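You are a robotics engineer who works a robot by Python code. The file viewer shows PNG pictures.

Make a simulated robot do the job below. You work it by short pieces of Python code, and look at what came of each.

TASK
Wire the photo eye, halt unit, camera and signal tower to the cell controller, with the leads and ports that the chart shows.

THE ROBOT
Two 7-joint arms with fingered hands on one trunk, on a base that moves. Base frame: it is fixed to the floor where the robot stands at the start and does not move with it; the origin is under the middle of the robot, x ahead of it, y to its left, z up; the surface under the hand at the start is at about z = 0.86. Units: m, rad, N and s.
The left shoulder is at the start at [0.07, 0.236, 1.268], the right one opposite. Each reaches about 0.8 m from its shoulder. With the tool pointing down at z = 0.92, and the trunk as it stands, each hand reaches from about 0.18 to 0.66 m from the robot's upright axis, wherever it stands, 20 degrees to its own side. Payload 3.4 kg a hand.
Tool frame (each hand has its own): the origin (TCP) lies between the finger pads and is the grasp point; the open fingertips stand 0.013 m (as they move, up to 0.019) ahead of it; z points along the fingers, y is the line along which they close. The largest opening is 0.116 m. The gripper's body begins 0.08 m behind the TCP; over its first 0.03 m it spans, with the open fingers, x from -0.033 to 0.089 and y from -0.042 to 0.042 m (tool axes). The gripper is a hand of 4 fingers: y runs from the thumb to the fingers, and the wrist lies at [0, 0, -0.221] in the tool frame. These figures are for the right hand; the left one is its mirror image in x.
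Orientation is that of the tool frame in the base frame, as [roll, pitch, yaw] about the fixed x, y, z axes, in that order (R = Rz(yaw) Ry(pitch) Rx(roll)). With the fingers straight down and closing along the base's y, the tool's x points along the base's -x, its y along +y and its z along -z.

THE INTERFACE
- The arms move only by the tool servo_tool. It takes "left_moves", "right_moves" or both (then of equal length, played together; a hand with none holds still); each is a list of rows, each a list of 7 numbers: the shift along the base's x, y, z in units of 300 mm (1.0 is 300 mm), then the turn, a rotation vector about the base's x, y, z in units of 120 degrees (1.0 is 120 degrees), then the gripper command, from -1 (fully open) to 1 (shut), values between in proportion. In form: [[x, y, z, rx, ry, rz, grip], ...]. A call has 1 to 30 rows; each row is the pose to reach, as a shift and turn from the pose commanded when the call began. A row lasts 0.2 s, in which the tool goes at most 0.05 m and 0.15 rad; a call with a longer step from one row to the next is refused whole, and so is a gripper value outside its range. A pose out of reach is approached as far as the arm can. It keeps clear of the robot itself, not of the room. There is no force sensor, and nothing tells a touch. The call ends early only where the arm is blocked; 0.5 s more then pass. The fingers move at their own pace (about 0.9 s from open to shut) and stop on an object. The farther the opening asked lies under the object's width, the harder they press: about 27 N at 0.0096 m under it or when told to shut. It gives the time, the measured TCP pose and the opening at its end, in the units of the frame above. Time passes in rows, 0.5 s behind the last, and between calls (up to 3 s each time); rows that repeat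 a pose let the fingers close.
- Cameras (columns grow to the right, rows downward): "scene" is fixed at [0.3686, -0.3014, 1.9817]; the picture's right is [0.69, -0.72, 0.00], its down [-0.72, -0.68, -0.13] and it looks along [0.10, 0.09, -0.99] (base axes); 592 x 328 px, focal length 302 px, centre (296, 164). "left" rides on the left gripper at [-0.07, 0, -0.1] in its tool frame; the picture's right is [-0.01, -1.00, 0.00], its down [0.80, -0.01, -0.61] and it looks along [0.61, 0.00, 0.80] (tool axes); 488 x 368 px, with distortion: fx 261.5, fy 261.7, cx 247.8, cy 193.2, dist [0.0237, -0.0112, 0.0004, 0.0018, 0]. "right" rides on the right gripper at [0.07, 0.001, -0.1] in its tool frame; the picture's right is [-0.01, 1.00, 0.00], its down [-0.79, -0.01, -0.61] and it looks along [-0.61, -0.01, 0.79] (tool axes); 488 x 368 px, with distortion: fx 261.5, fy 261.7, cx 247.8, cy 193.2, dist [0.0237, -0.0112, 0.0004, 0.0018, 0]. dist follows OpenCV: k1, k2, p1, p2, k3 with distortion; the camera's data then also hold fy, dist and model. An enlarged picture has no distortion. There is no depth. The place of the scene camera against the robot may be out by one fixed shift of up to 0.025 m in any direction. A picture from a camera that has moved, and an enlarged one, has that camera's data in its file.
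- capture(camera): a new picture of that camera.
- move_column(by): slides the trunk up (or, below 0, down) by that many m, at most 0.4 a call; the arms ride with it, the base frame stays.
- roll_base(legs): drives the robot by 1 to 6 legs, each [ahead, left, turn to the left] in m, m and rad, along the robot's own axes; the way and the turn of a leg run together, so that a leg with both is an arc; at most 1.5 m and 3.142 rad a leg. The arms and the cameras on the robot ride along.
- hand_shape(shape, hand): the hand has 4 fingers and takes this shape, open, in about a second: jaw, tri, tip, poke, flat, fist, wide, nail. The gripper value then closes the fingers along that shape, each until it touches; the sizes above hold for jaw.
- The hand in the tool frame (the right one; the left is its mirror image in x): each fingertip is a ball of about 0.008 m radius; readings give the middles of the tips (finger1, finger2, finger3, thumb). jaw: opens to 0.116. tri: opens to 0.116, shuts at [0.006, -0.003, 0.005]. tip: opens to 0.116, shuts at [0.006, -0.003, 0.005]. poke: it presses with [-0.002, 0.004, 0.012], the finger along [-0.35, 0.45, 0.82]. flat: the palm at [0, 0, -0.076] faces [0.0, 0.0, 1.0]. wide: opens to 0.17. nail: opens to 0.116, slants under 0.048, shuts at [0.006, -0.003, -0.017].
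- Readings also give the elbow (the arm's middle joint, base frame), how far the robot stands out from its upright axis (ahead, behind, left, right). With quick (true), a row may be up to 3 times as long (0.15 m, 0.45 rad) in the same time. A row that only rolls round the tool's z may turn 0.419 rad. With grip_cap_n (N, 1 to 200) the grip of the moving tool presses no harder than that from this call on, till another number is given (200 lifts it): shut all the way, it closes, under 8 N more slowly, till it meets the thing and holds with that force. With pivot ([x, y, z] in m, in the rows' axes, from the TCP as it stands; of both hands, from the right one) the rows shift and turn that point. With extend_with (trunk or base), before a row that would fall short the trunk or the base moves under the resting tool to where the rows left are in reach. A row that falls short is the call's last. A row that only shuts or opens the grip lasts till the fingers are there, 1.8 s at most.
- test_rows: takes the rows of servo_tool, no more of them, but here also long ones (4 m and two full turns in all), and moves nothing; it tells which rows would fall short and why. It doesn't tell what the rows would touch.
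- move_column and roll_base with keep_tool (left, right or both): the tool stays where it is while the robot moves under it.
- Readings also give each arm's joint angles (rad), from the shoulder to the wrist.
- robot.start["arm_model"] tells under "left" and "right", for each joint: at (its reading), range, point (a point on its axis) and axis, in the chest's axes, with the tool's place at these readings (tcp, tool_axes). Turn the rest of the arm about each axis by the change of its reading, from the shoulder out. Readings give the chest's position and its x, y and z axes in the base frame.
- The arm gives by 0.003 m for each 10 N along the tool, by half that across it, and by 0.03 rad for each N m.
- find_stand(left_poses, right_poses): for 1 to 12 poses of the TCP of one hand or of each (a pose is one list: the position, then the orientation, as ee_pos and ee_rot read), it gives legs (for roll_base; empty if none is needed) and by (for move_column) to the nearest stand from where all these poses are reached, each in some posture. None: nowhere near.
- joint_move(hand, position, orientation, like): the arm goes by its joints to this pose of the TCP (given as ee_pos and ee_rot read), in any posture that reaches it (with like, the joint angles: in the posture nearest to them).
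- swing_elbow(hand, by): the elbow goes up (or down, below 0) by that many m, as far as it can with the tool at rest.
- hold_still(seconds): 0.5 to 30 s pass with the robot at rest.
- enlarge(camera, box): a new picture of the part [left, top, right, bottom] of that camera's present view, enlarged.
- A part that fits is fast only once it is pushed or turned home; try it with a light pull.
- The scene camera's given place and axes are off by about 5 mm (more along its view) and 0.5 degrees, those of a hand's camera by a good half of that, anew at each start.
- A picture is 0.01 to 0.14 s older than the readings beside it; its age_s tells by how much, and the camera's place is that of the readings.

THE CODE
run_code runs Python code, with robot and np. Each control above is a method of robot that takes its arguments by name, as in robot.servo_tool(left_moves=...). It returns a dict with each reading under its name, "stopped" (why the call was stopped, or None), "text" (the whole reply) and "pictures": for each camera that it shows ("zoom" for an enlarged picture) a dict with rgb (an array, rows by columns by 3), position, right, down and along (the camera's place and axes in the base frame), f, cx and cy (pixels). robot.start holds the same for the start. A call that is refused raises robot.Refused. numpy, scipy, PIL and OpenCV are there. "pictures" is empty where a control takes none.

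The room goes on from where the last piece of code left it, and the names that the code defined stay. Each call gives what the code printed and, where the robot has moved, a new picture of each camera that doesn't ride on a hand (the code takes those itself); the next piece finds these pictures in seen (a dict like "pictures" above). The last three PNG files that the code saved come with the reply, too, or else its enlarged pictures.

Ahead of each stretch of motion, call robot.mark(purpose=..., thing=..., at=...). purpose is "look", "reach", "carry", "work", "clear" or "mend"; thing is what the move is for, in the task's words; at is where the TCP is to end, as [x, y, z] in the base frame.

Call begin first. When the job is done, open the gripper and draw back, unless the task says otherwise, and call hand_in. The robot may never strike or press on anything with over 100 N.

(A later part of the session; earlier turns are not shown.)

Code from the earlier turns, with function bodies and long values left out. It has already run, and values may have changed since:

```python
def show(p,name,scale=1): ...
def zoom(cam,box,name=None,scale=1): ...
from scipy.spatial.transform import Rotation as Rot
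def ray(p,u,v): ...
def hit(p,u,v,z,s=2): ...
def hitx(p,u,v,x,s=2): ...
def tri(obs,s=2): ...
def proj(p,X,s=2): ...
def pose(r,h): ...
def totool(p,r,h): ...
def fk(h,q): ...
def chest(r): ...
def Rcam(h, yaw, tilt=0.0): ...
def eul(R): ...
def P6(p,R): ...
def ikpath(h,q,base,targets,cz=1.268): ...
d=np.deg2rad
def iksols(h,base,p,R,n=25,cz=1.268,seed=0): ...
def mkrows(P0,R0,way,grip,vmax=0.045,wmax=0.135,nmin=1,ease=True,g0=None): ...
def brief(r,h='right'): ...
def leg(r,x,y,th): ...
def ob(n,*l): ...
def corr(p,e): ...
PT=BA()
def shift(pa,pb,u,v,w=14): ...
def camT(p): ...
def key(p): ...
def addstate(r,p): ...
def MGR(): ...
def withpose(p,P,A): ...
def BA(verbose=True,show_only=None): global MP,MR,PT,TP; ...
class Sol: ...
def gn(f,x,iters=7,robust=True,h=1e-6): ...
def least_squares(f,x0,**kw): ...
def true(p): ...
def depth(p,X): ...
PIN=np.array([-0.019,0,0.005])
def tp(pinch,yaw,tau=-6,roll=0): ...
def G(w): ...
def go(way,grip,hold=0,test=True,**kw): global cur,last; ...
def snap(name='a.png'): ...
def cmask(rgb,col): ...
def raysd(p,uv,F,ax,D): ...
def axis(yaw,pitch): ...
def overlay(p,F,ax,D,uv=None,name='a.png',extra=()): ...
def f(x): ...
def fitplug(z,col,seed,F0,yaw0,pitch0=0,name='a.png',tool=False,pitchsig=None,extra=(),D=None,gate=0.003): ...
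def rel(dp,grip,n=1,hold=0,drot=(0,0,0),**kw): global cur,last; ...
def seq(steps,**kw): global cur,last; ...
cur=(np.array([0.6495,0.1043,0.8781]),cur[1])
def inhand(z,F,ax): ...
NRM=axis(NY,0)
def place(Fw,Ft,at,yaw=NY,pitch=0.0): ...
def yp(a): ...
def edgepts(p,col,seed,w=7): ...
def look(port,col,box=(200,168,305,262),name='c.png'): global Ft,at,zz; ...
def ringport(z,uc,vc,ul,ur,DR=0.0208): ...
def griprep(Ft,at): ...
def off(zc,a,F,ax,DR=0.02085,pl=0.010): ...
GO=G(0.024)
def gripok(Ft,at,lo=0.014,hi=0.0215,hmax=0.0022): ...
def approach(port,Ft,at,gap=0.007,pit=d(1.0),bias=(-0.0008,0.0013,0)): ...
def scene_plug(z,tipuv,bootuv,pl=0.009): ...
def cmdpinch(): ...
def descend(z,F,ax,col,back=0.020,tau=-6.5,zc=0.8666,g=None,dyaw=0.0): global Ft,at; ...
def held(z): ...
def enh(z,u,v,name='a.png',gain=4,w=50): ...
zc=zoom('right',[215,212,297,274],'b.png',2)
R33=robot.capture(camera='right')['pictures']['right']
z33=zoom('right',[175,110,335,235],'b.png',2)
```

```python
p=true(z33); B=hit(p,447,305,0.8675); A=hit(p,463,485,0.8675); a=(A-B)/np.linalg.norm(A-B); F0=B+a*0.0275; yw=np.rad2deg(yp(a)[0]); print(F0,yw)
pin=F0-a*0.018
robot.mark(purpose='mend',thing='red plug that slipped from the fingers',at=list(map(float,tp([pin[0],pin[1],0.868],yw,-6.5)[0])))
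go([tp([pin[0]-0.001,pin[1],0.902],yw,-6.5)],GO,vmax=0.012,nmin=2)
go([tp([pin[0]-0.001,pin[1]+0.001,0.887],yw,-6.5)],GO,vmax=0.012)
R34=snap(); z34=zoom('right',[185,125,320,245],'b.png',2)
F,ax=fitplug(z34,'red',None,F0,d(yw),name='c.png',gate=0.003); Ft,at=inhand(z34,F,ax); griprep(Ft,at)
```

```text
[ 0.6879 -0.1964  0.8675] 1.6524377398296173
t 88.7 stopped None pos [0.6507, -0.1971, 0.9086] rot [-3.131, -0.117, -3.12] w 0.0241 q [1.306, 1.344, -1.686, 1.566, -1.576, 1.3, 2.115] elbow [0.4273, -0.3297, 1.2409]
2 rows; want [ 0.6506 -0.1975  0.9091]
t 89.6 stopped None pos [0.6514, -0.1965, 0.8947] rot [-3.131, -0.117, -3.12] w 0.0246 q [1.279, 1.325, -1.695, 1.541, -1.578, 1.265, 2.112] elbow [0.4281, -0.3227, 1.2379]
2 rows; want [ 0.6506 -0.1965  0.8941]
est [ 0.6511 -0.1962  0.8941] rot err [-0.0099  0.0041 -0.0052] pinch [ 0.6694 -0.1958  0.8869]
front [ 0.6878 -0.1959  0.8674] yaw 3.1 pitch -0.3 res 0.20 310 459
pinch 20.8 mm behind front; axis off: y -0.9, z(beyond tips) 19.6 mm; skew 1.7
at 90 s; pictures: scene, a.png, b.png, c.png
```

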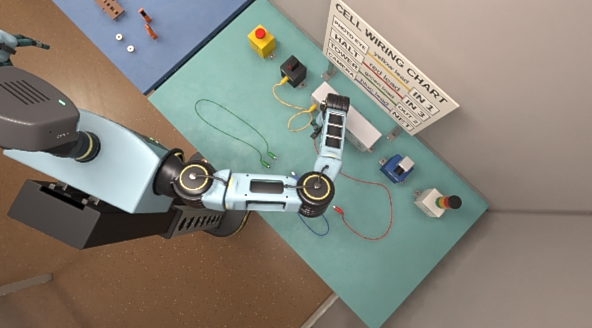

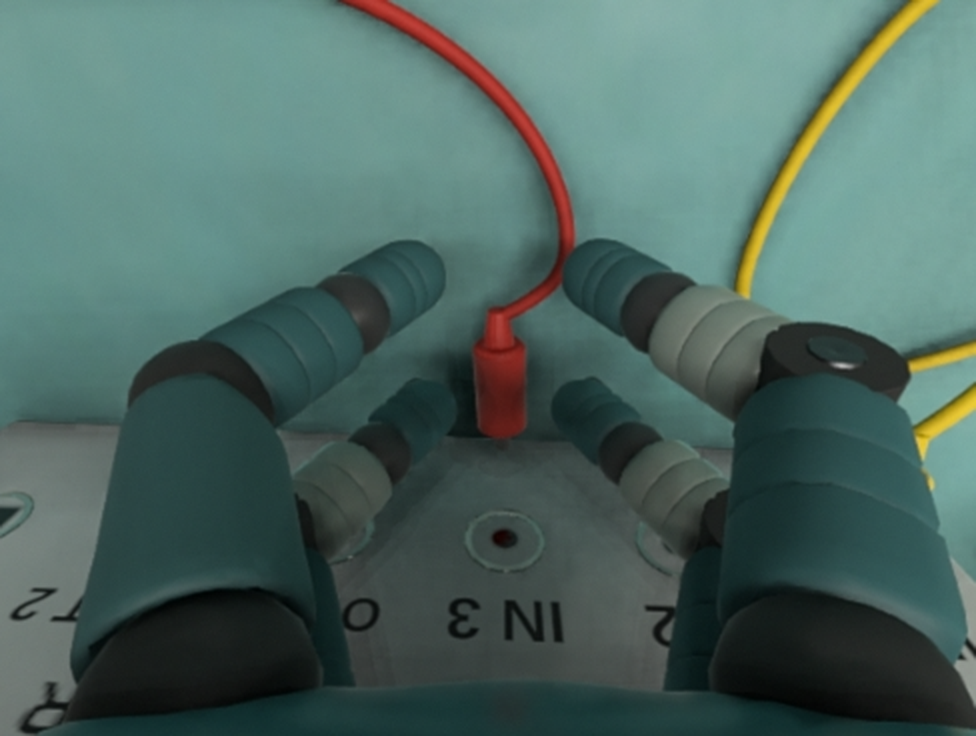

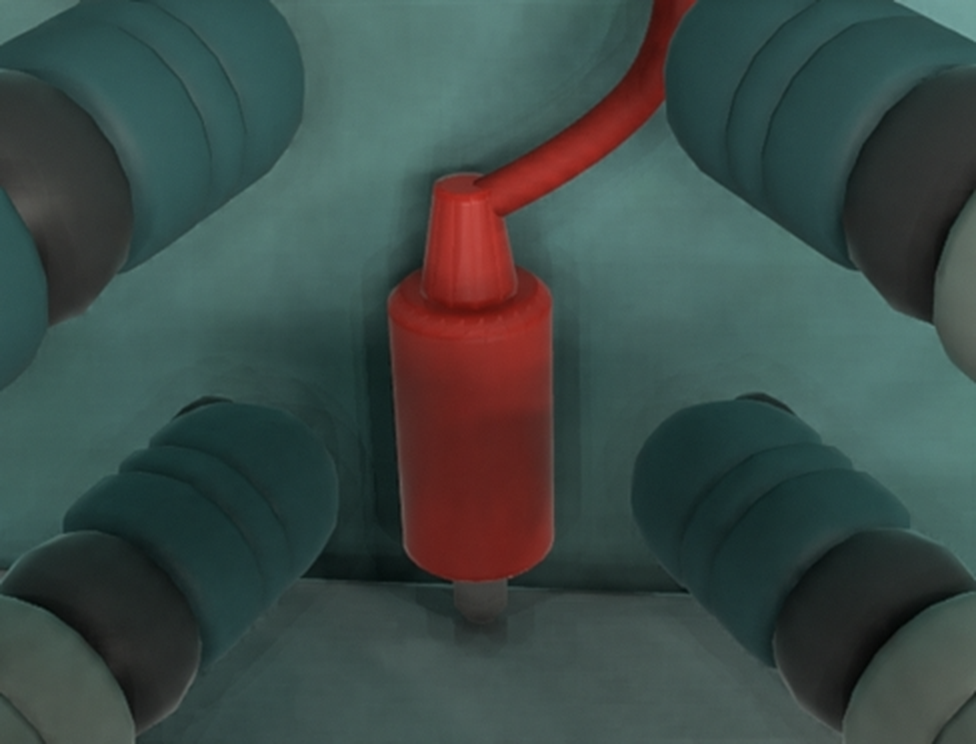

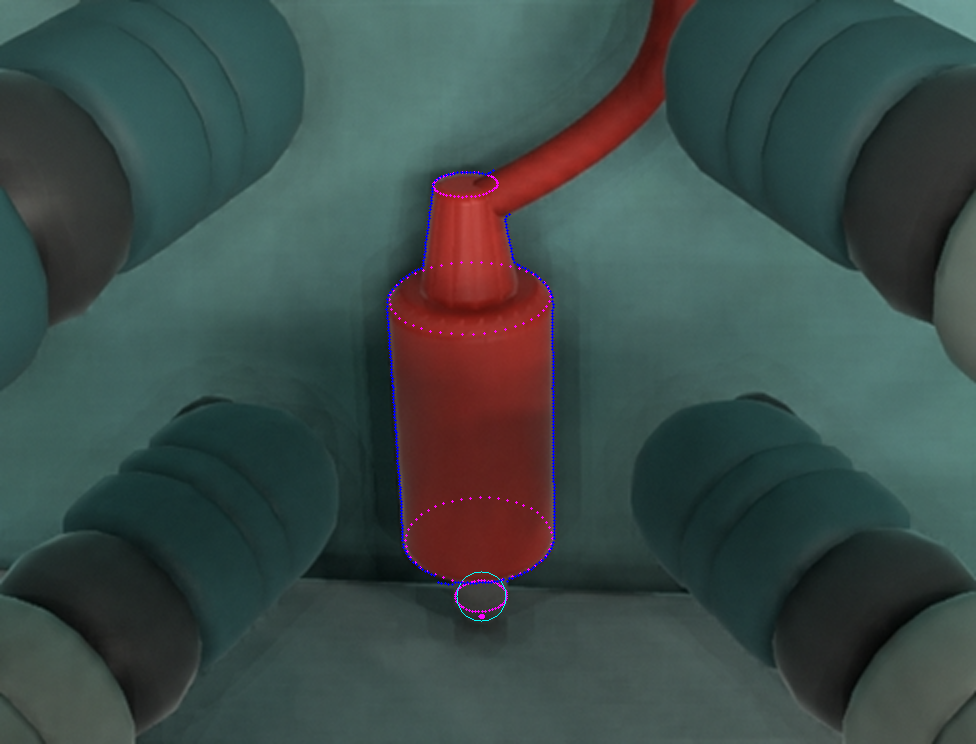

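```python
def descend(z,F,ax,col,back=0.018,tau=-6.5,zc=0.8656,g=None,dyaw=0.0,lo=0.0162,hi=0.0197):
    global Ft,at
    P,R=TP[key(z)]; e=P+R@PIN-cmdpinch(); ey=np.rad2deg(Rot.from_matrix(R@cur[1].T).as_rotvec()[2])
    a=np.array([ax[0],ax[1],0]); a/=np.linalg.norm(a); w=F-a*back-0.5*e; yw=np.rad2deg(yp(ax)[0])-ey+dyaw
    go([tp([w[0],w[1],zc],yw,tau)],g or GO,vmax=0.012)
    snap(None); z1=zoom('right',[190,140,315,260],'a.png',2); P1,R1=TP[key(z1)]
    F,ax=fitplug(z1,col,None,F,*yp(ax),name=None,gate=0.002); Ft,at=inhand(z1,F,ax); griprep(Ft,at)
    if not gripok(Ft,at,lo=lo,hi=hi,hmax=0.0024): print('NOT OK'); return False
    return shut(col)
def shut(col):
    global Ft,at
    rel([0,0,0],1,hold=1)
    snap(None); z2=zoom('right',[195,155,310,267],'b.png',2); P,R=TP[key(z2)]
    F,ax=fitplug(z2,col,None,P+R@Ft,*yp(R@at),name='c.png',gate=0.003); Ft,at=inhand(z2,F,ax); griprep(Ft,at); return True
descend(z34,F,ax,'red',back=0.0185,tau=-6.3,dyaw=-0.7)
```

```text
t 90.8 stopped None pos [0.6496, -0.1968, 0.8759] rot [-3.136, -0.106, -3.103] w 0.0249 q [1.239, 1.302, -1.705, 1.51, -1.583, 1.208, 2.089] elbow [0.4327, -0.3196, 1.2331]
3 rows; want [ 0.6508 -0.1978  0.8727]
est [ 0.6501 -0.1967  0.8753] rot err [-0.0051 -0.0033 -0.0079] pinch [ 0.6684 -0.196   0.8683]
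front [ 0.6872 -0.1954  0.867 ] yaw 3.6 pitch 0.5 res 0.26 340 476
pinch 18.9 mm behind front; axis off: y -0.6, z(beyond tips) 1.4 mm; skew 1.3
t 92.7 stopped None pos [0.6493, -0.1965, 0.8755] rot [-3.135, -0.112, -3.104] w 0.0001 q [1.239, 1.3, -1.705, 1.508, -1.581, 1.21, 2.089] elbow [0.4303, -0.3193, 1.2277]
est [ 0.6495 -0.1965  0.8753] rot err [-0.006   0.0007 -0.0094] pinch [ 0.6678 -0.1958  0.8683]
front [ 0.687  -0.1928  0.8674] yaw 13.1 pitch -0.0 res 0.26 270 429
pinch 19.8 mm behind front; axis off: y -1.4, z(beyond tips) 0.9 mm; skew 10.9
at 93 s; pictures: scene, a.png, b.png, c.png
```

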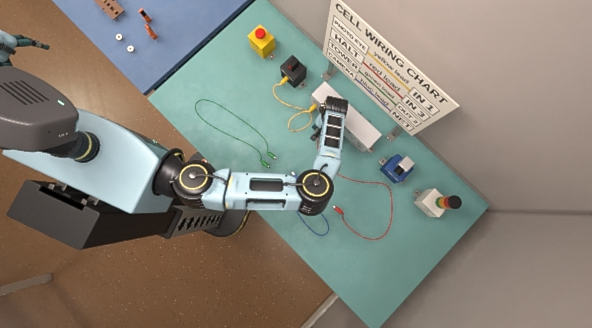

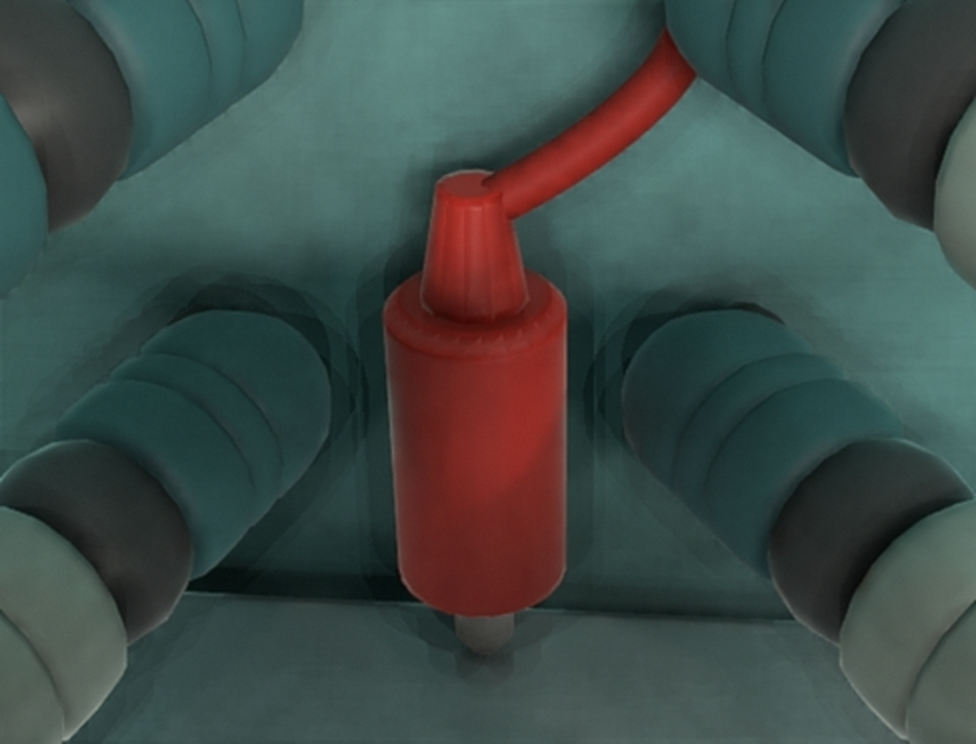

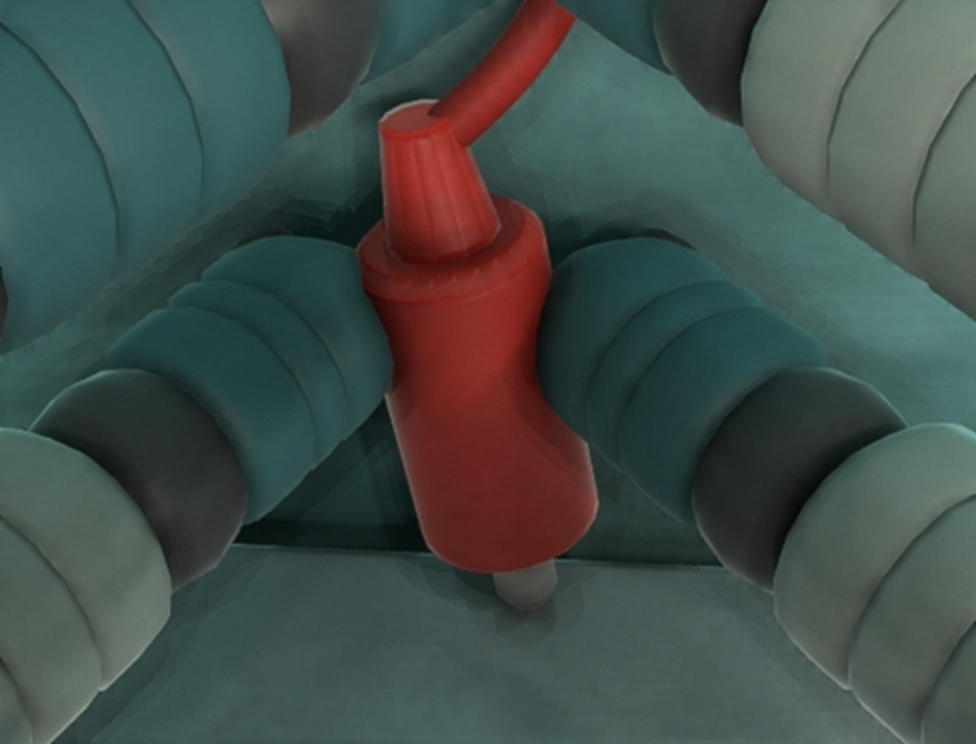

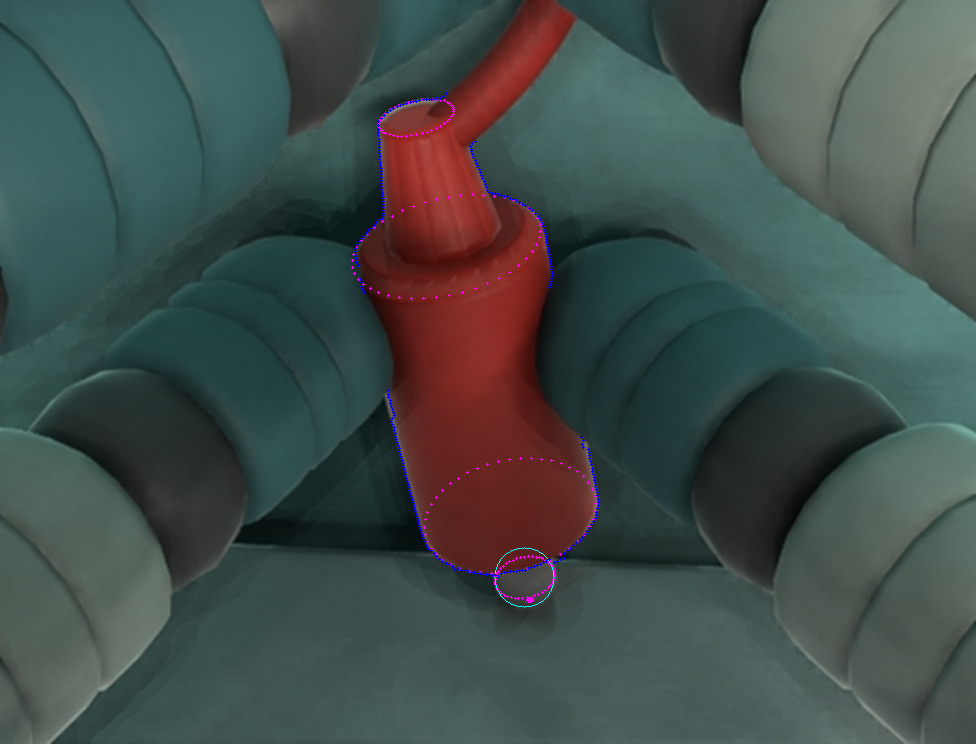

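```python
pn=cmdpinch(); print(pn)
go([tp([pn[0]-0.014,pn[1],0.8675],-3,-6.5)],1,vmax=0.012)
G19=G(0.019)
rel([0,0,0],G19)
pn=cmdpinch()
go([tp([pn[0]+0.0015,pn[1]-0.0006,0.8668],7.5,-7.5)],G19,vmax=0.012,wmax=0.1)
snap(None); z35=zoom('right',[190,140,315,260],'a.png',2); P,R=TP[key(z35)]
F,ax=fitplug(z35,'red',None,P+R@np.array([-0.038,0,0.004]),*yp(R@np.array([-0.99,0,-0.13])),name='b.png',gate=0.003); Ft,at=inhand(z35,F,ax); griprep(Ft,at)
```

```text
[ 0.6692 -0.197   0.8656]
t 93.6 stopped None pos [0.6357, -0.1956, 0.8755] rot [-3.135, -0.114, 3.087] w 0.0001 q [1.23, 1.344, -1.705, 1.578, -1.587, 1.201, 2.204] elbow [0.4243, -0.3273, 1.2374]
2 rows; want [ 0.6369 -0.196   0.8746]
t 95.1 stopped None pos [0.6367, -0.1964, 0.8769] rot [-3.138, -0.114, 3.085] w 0.0198 q [1.23, 1.347, -1.705, 1.58, -1.587, 1.197, 2.206] elbow [0.4208, -0.3279, 1.2367]
t 96.4 stopped None pos [0.6387, -0.1997, 0.8769] rot [-3.138, -0.124, -3.013] w 0.0185 q [1.229, 1.33, -1.698, 1.555, -1.593, 1.225, 2.018] elbow [0.426, -0.3238, 1.2323]
3 rows; want [ 0.6386 -0.1999  0.8742]
est [ 0.6384 -0.1991  0.8766] rot err [-0.0025 -0.0063 -0.0035] pinch [ 0.6564 -0.1969  0.8693]
front [ 0.6736 -0.1957  0.8668] yaw 9.4 pitch 0.2 res 0.25 340 470
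pinch 17.5 mm behind front; axis off: y -1.6, z(beyond tips) 2.6 mm; skew 2.1
at 96 s; pictures: scene, a.png, b.png
```

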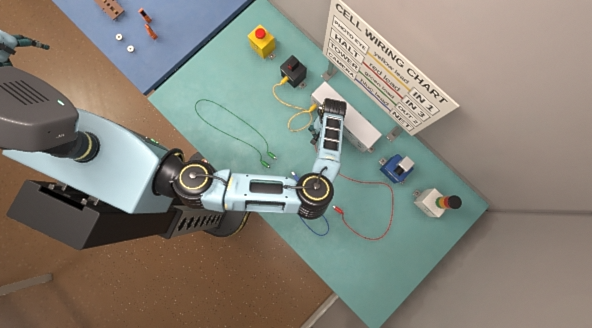

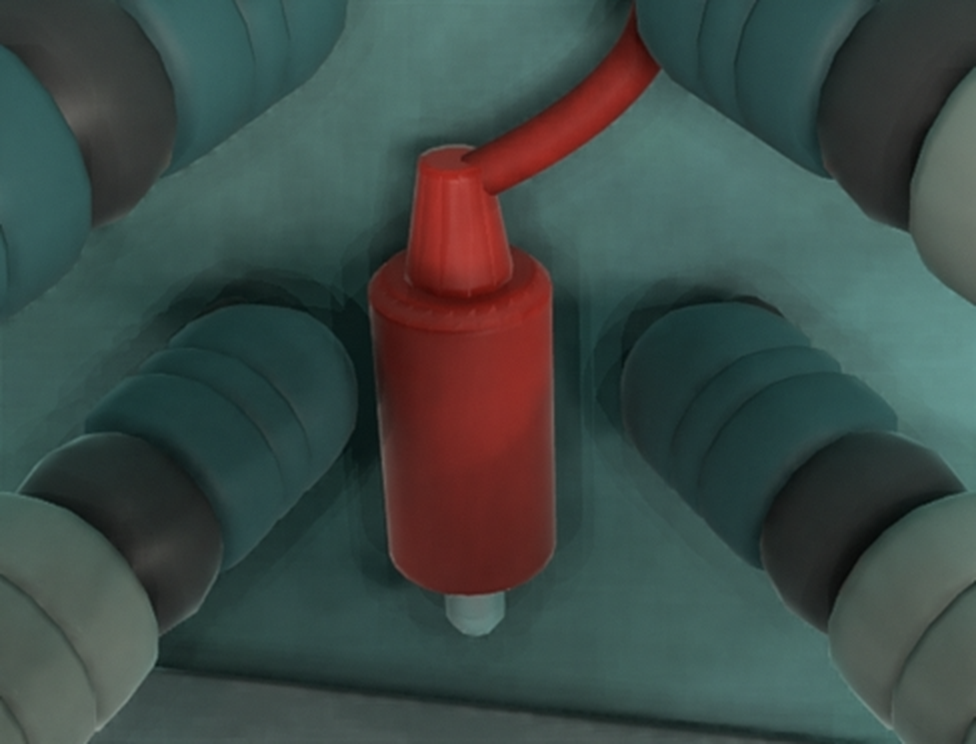

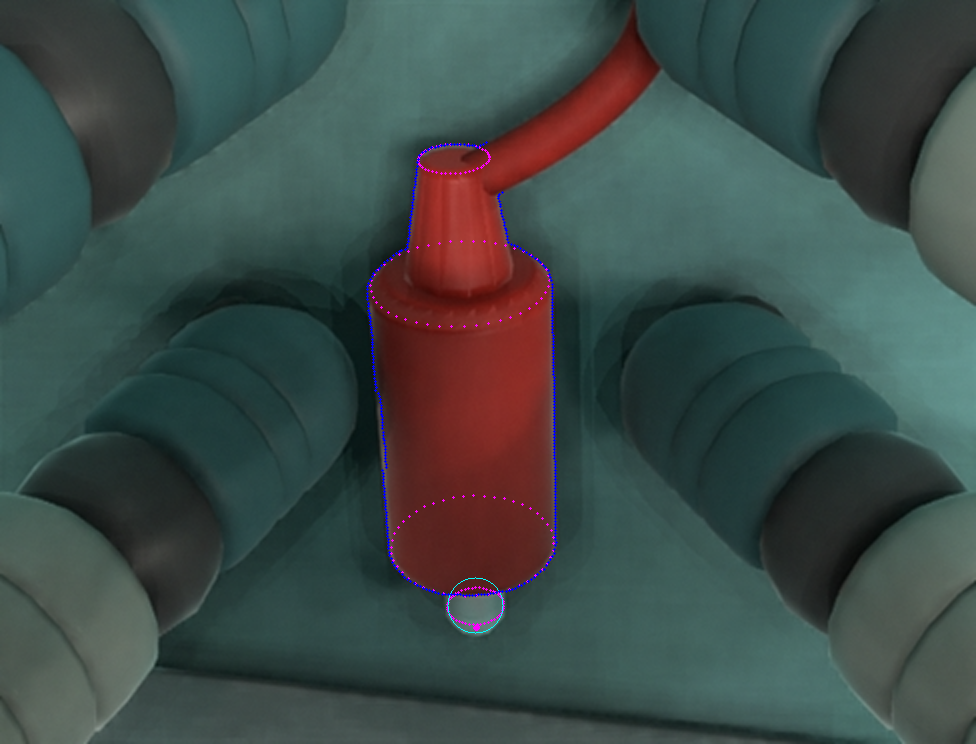

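```python
pn=cmdpinch()
go([tp([pn[0]-0.0009,pn[1]-0.0015,0.8656],11,-7.3)],G19,vmax=0.012,wmax=0.1)
Ft=np.array([-0.0375,0,0.004]); at=np.array([-0.99,0,-0.13]); shut('red')
```

```text
t 97.1 stopped None pos [0.6384, -0.1997, 0.8759] rot [3.141, -0.12, -2.955] w 0.0192 q [1.227, 1.333, -1.696, 1.553, -1.599, 1.222, 1.957] elbow [0.426, -0.3238, 1.2323]
1 rows; want [ 0.6379 -0.2025  0.873 ]
t 98.8 stopped None pos [0.6372, -0.2017, 0.8759] rot [-3.139, -0.125, -2.951] w 0.0 q [1.225, 1.335, -1.696, 1.559, -1.602, 1.222, 1.958] elbow [0.4246, -0.3231, 1.2315]
est [ 0.6369 -0.2011  0.8752] rot err [-0.0004 -0.0033 -0.0009] pinch [ 0.6548 -0.1976  0.8679]
front [ 0.6721 -0.1924  0.8667] yaw 12.7 pitch 0.5 res 0.39 281 445
pinch 18.2 mm behind front; axis off: y 1.3, z(beyond tips) 1.4 mm; skew 1.7
at 99 s; pictures: scene, b.png, c.png
```

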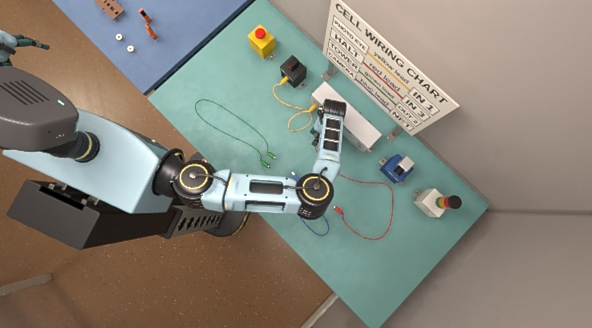

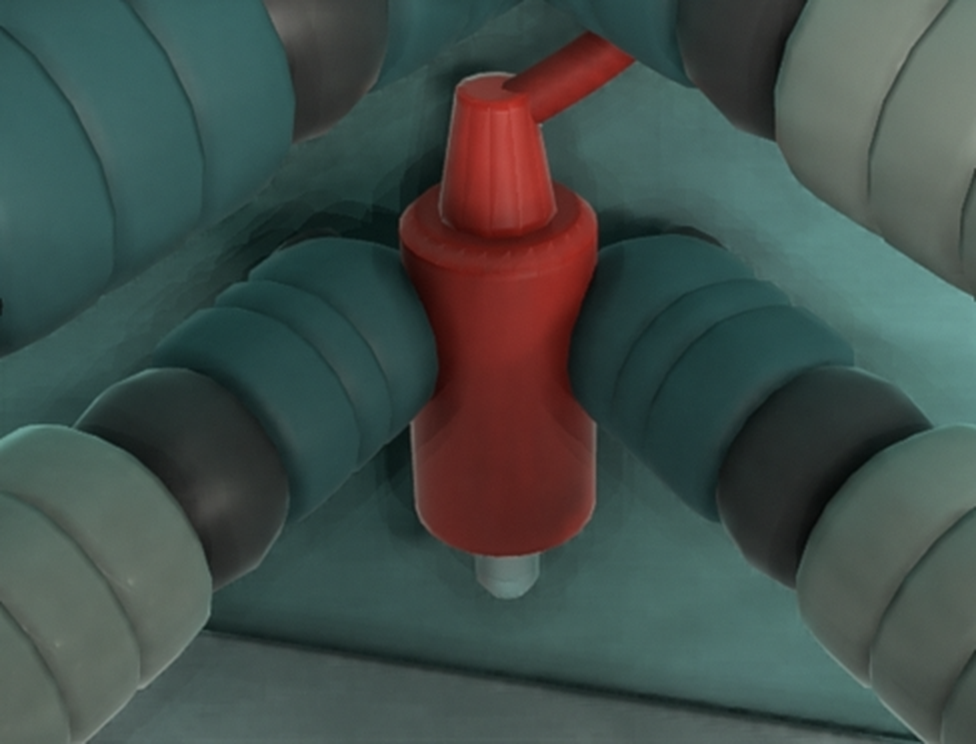

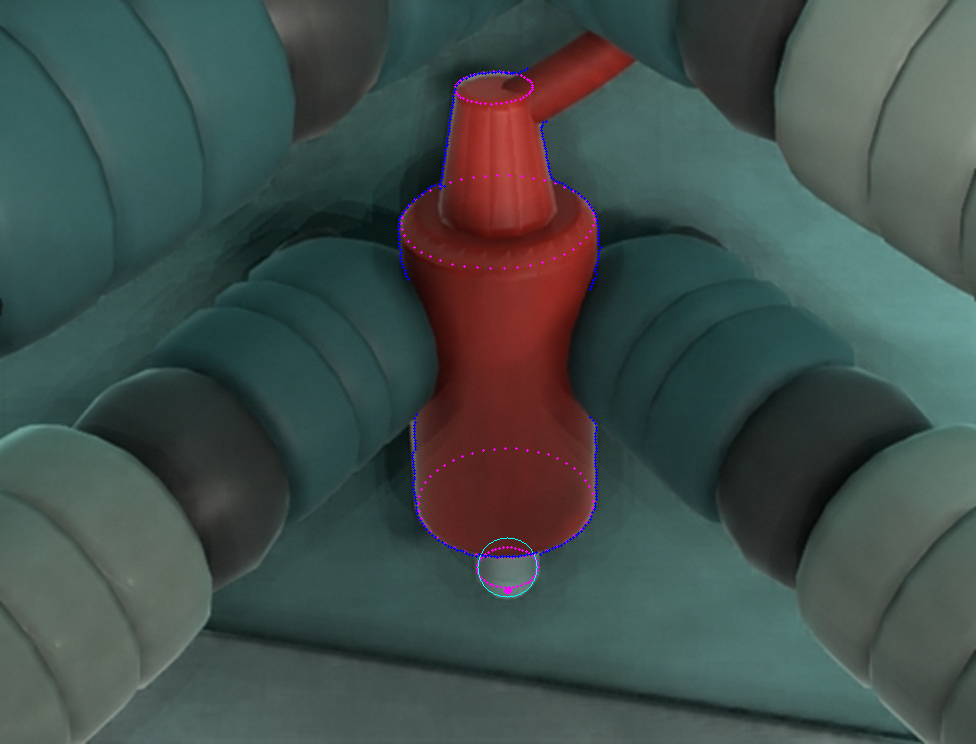

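```python
pn=cmdpinch(); Fg,ag=Ft.copy(),at.copy()
robot.mark(purpose='carry',thing='red lead to IN 3',at=list(map(float,place(PT['IN3'],Ft,at)[0])))
ap=approach('IN3',Ft,at,pit=d(2.3),bias=(-0.0003,0.0,0.0005))
go([tp([pn[0]-0.002,pn[1],0.89],6,-6.5),(ap[1][0]-NRM*0.009,ap[1][1]),ap[1]],1,vmax=0.016)
F,ax=look('IN3','red',(195,155,310,267)); griprep(Ft,at)
zc=zoom('right',[215,215,297,277],'b.png',2)
```

```text
t 100.4 stopped None pos [0.6442, -0.1974, 0.9112] rot [-3.135, -0.099, 3.087] w 0.0 q [1.269, 1.391, -1.641, 1.632, -1.595, 1.288, 2.213] elbow [0.4148, -0.3332, 1.2437]
5 rows; want [ 0.6434 -0.1956  0.9129]
est [ 0.6435 -0.1965  0.9111] rot err [-0.0064  0.0067 -0.0006] pinch [ 0.6619 -0.1975  0.9043]
front [ 0.6808 -0.197   0.9023] yaw -1.7 pitch 2.4 res 0.57 269 440
in hand [-0.038   0.0016  0.005 ] [-0.99    0.0227 -0.1392] tip [ 0.6898 -0.1973  0.9027] port [ 0.6963 -0.196   0.905 ]
pinch 19.2 mm behind front; axis off: y 1.1, z(beyond tips) 2.7 mm; skew 1.3
at 100 s; pictures: scene, c.png, b.png
```

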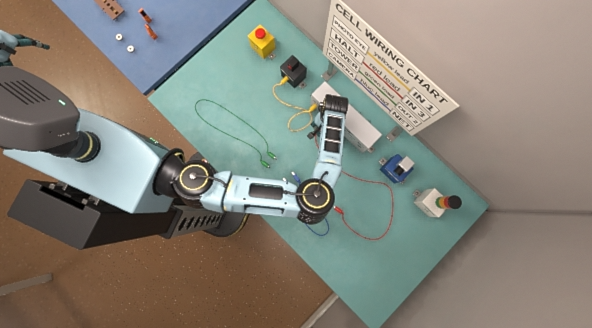

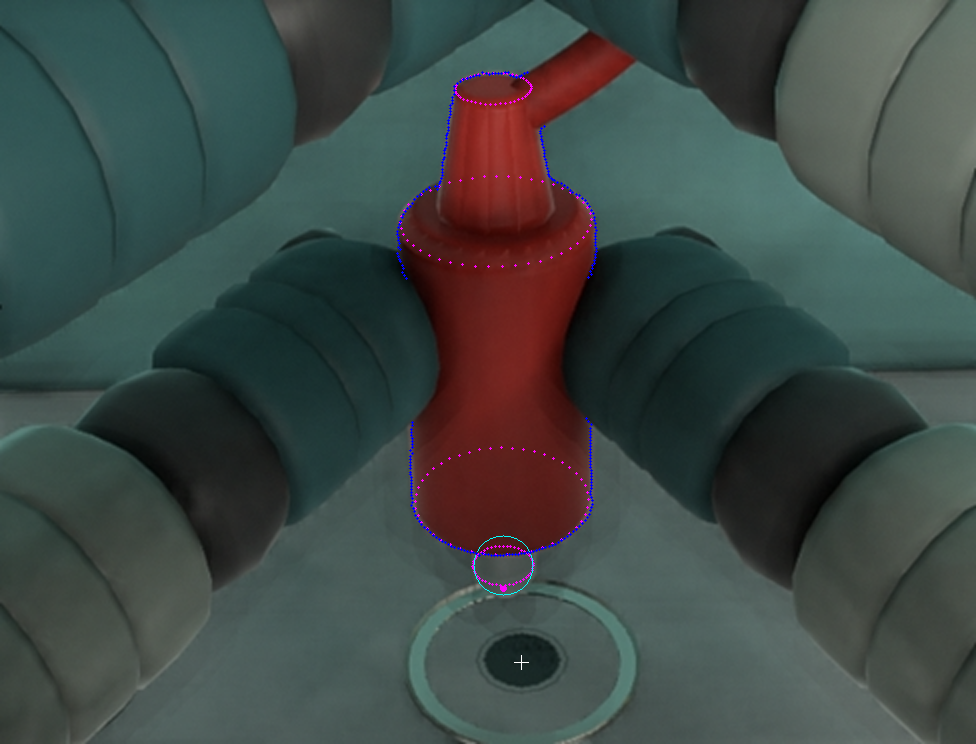

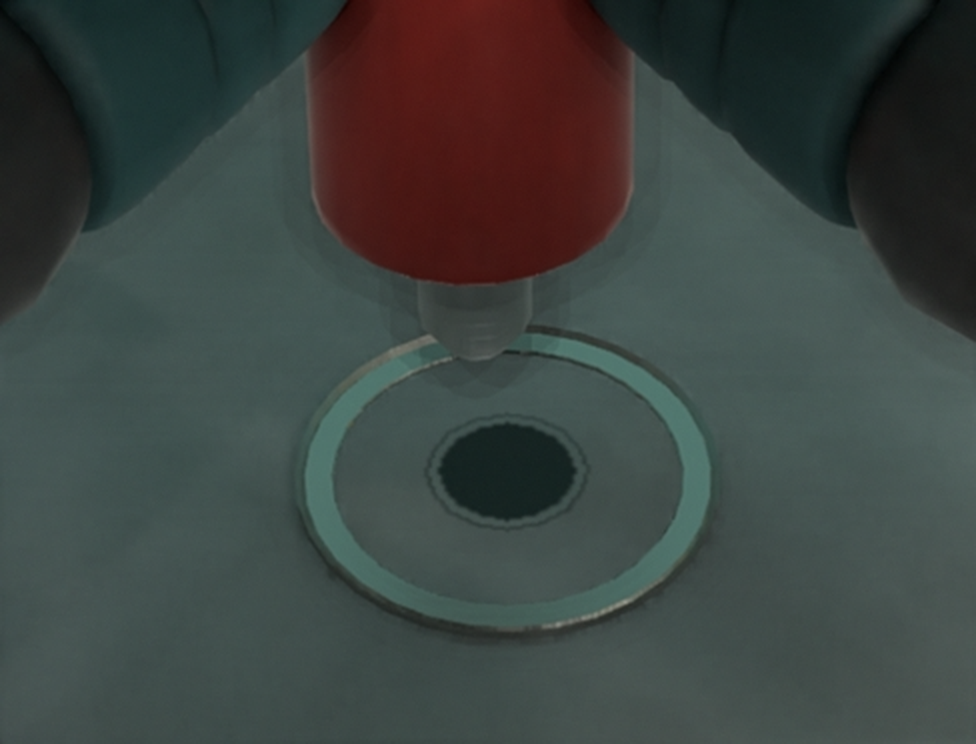

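```python
Ft=np.array([-0.0374,0.0016,0.0044]); F,ax=held(zc)
v=off(zc,(507,471,295,720),F,ax,DR=0.0210,pl=0.009); ob('IN3',('r',zc,507,471))
rel([v[0]-0.0025,v[1],v[2]],1,n=2)
snap(None); zc=zoom('right',[215,208,297,270],'b.png',2); enh(zc,475,460)
```

```text
port [ 0.697  -0.196   0.9041] port-tip: gap 7.7 lat 1.4 up 0.7
t 101.2 stopped None pos [0.6484, -0.1944, 0.9129] rot [-3.135, -0.099, 3.092] w 0.0 q [1.272, 1.375, -1.637, 1.611, -1.592, 1.295, 2.206] elbow [0.4182, -0.3303, 1.2408]
est [ 0.6481 -0.1949  0.9128] rot err [-0.0065  0.007   0.0026] pinch [ 0.6665 -0.1959  0.906 ]
at 101 s; pictures: scene, b.png, a.png
```

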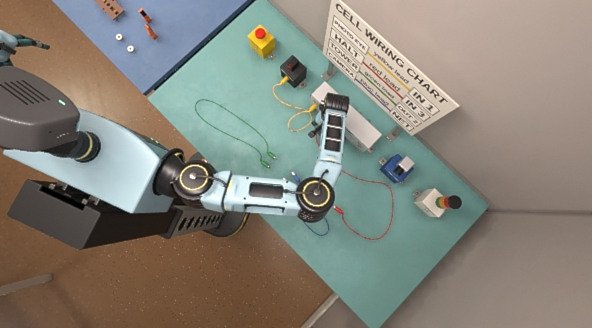

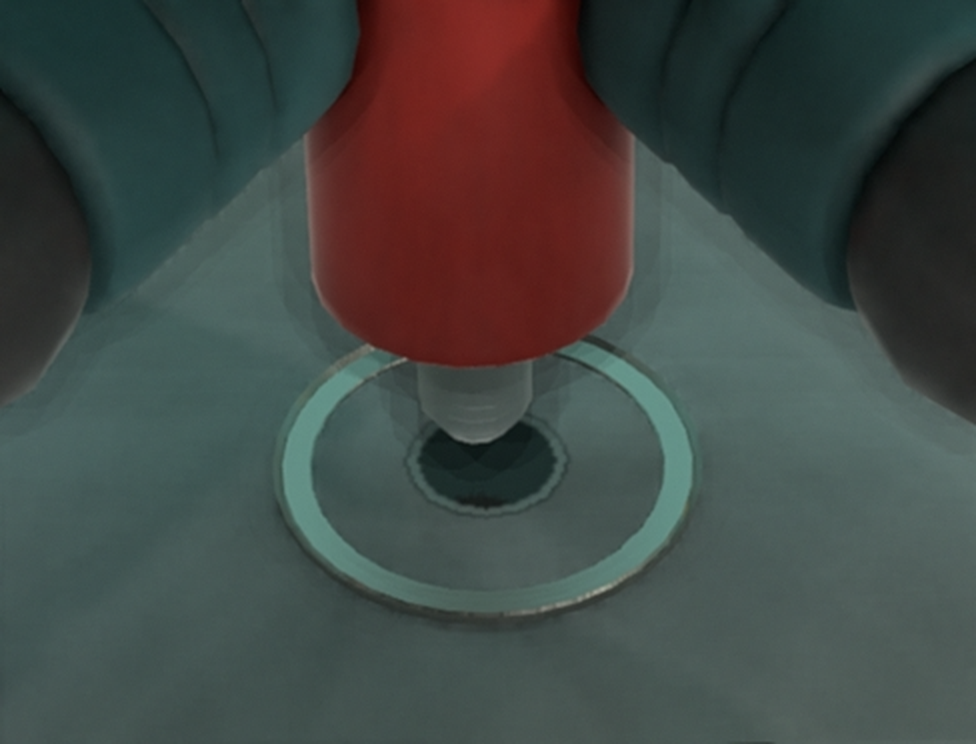

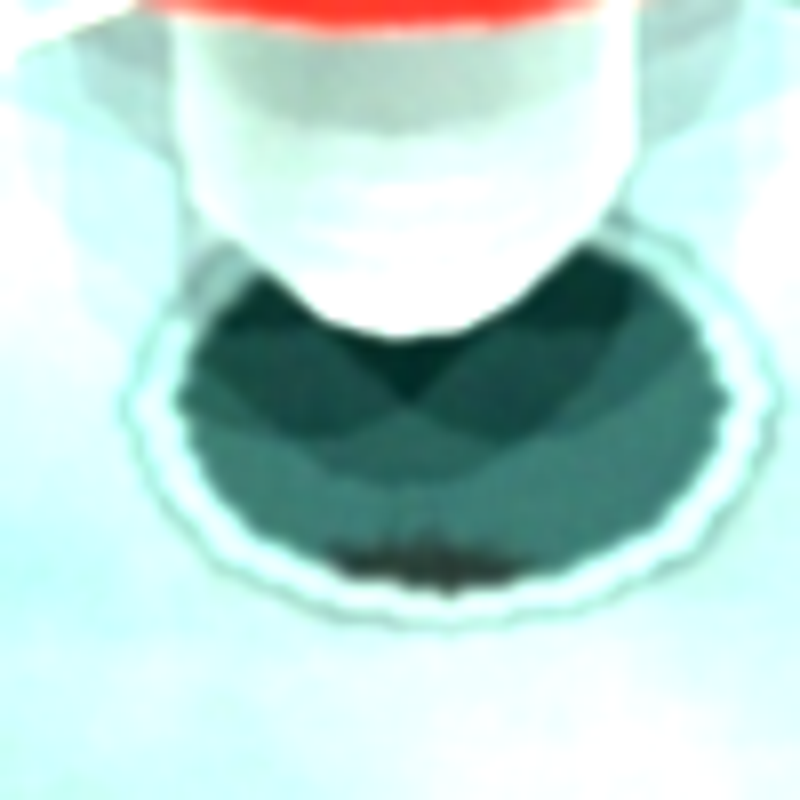

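```python
robot.mark(purpose='work',thing='press red plug into IN 3',at=list(map(float,cur[0]+[0.012,0,0])))
seq([([0.002,0.0004,-0.0004],1),([0.006,0.0003,-0.0004],1)])
snap(None); zc=zoom('right',[215,208,297,270],'b.png',2)
```

```text
t 102.0 stopped None pos [0.653, -0.1954, 0.913] rot [-3.135, -0.099, 3.092] w 0.0 q [1.272, 1.356, -1.634, 1.578, -1.585, 1.302, 2.19] elbow [0.4221, -0.3292, 1.2406]
est [ 0.6534 -0.195   0.9131] rot err [-0.0055  0.0066  0.0021] pinch [ 0.6718 -0.196   0.9063]
at 102 s; pictures: scene, b.png
```

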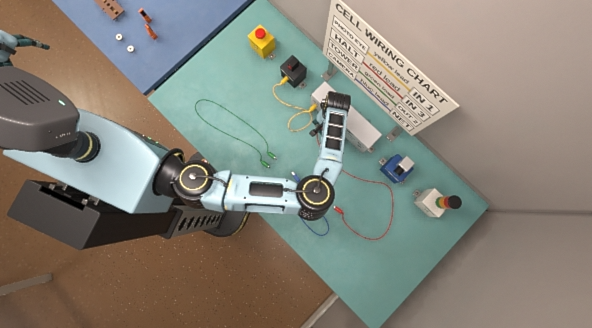

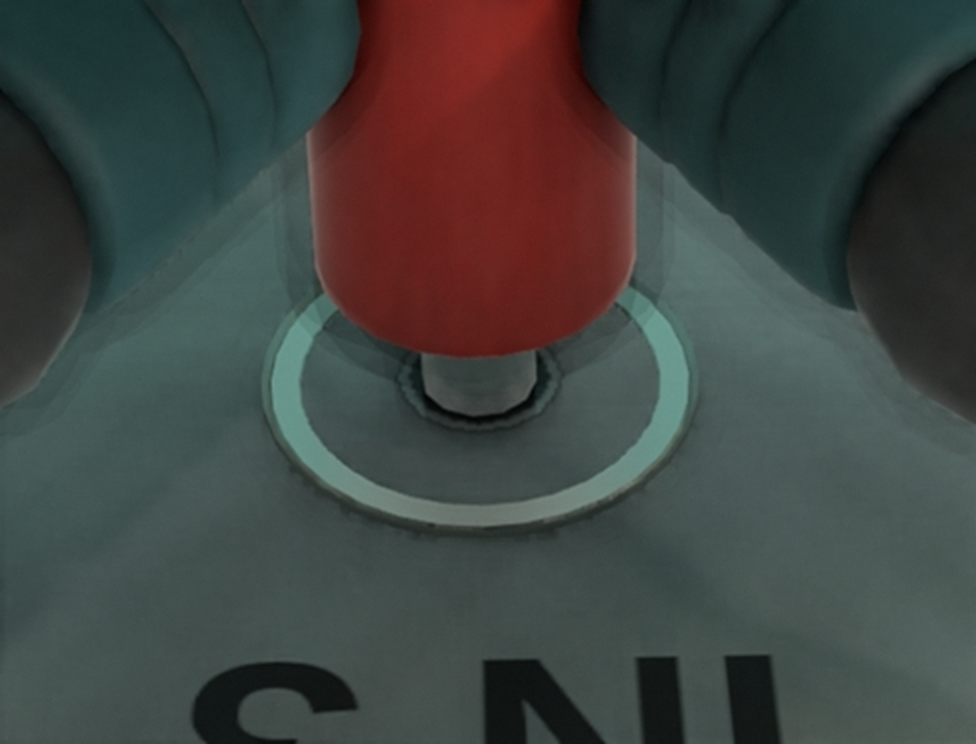

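```python
rel([0.0125,-0.0003,-0.0003],1,n=4)
snap(None); zc=zoom('right',[215,200,297,262],'b.png',2); print(cur[0])
```

```text
t 103.1 stopped None pos [0.6609, -0.1949, 0.9121] rot [-3.132, -0.102, 3.088] w 0.0 q [1.272, 1.321, -1.628, 1.522, -1.576, 1.311, 2.169] elbow [0.4282, -0.3224, 1.2388]
est [ 0.661  -0.1953  0.9122] rot err [-0.0086  0.0092  0.0004] pinch [ 0.6793 -0.1964  0.9054]
[ 0.6671 -0.1943  0.9129]
at 103 s; pictures: scene, b.png
```

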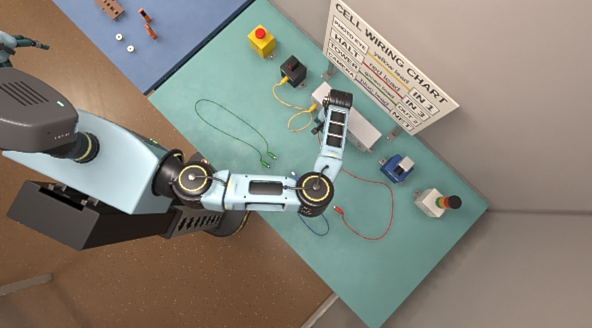

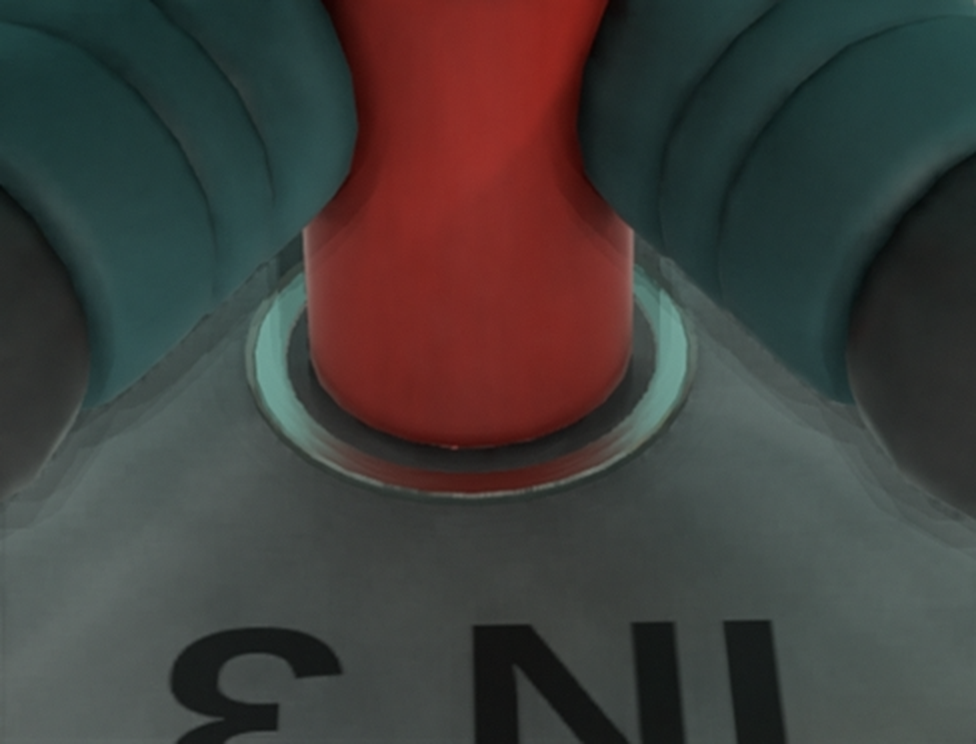

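```python
rel([0.0017,0,0],1,n=1)
snap(None); zc=zoom('right',[215,200,297,262],'a.png',2)
robot.mark(purpose='work',thing='light pull on red plug in IN 3',at=list(map(float,cur[0]+[-0.012,0,0])))
rel([-0.0122,0.0,0.0],1,n=2)
snap(None); print(cur[0]); zc=zoom('right',[215,200,297,262],'b.png',2)
zs=zoom('scene',[310,170,410,250],'c.png',2)
```

```text
t 103.7 stopped None pos [0.661, -0.1949, 0.9123] rot [-3.132, -0.102, 3.088] w 0.0 q [1.272, 1.319, -1.627, 1.52, -1.576, 1.311, 2.169] elbow [0.4304, -0.3202, 1.2408]
est [ 0.6611 -0.1953  0.9123] rot err [-0.0089  0.0093  0.0004] pinch [ 0.6795 -0.1963  0.9054]
t 104.5 stopped None pos [0.6604, -0.1949, 0.9131] rot [-3.134, -0.093, 3.089] w 0.0 q [1.271, 1.351, -1.623, 1.571, -1.59, 1.302, 2.19] elbow [0.425, -0.3267, 1.2407]
est [ 0.6605 -0.1949  0.9128] rot err [-0.0064  0.0018  0.0008] pinch [ 0.679  -0.1959  0.9061]
[ 0.6566 -0.1943  0.9129]
at 104 s; pictures: scene, a.png, b.png, c.png
```

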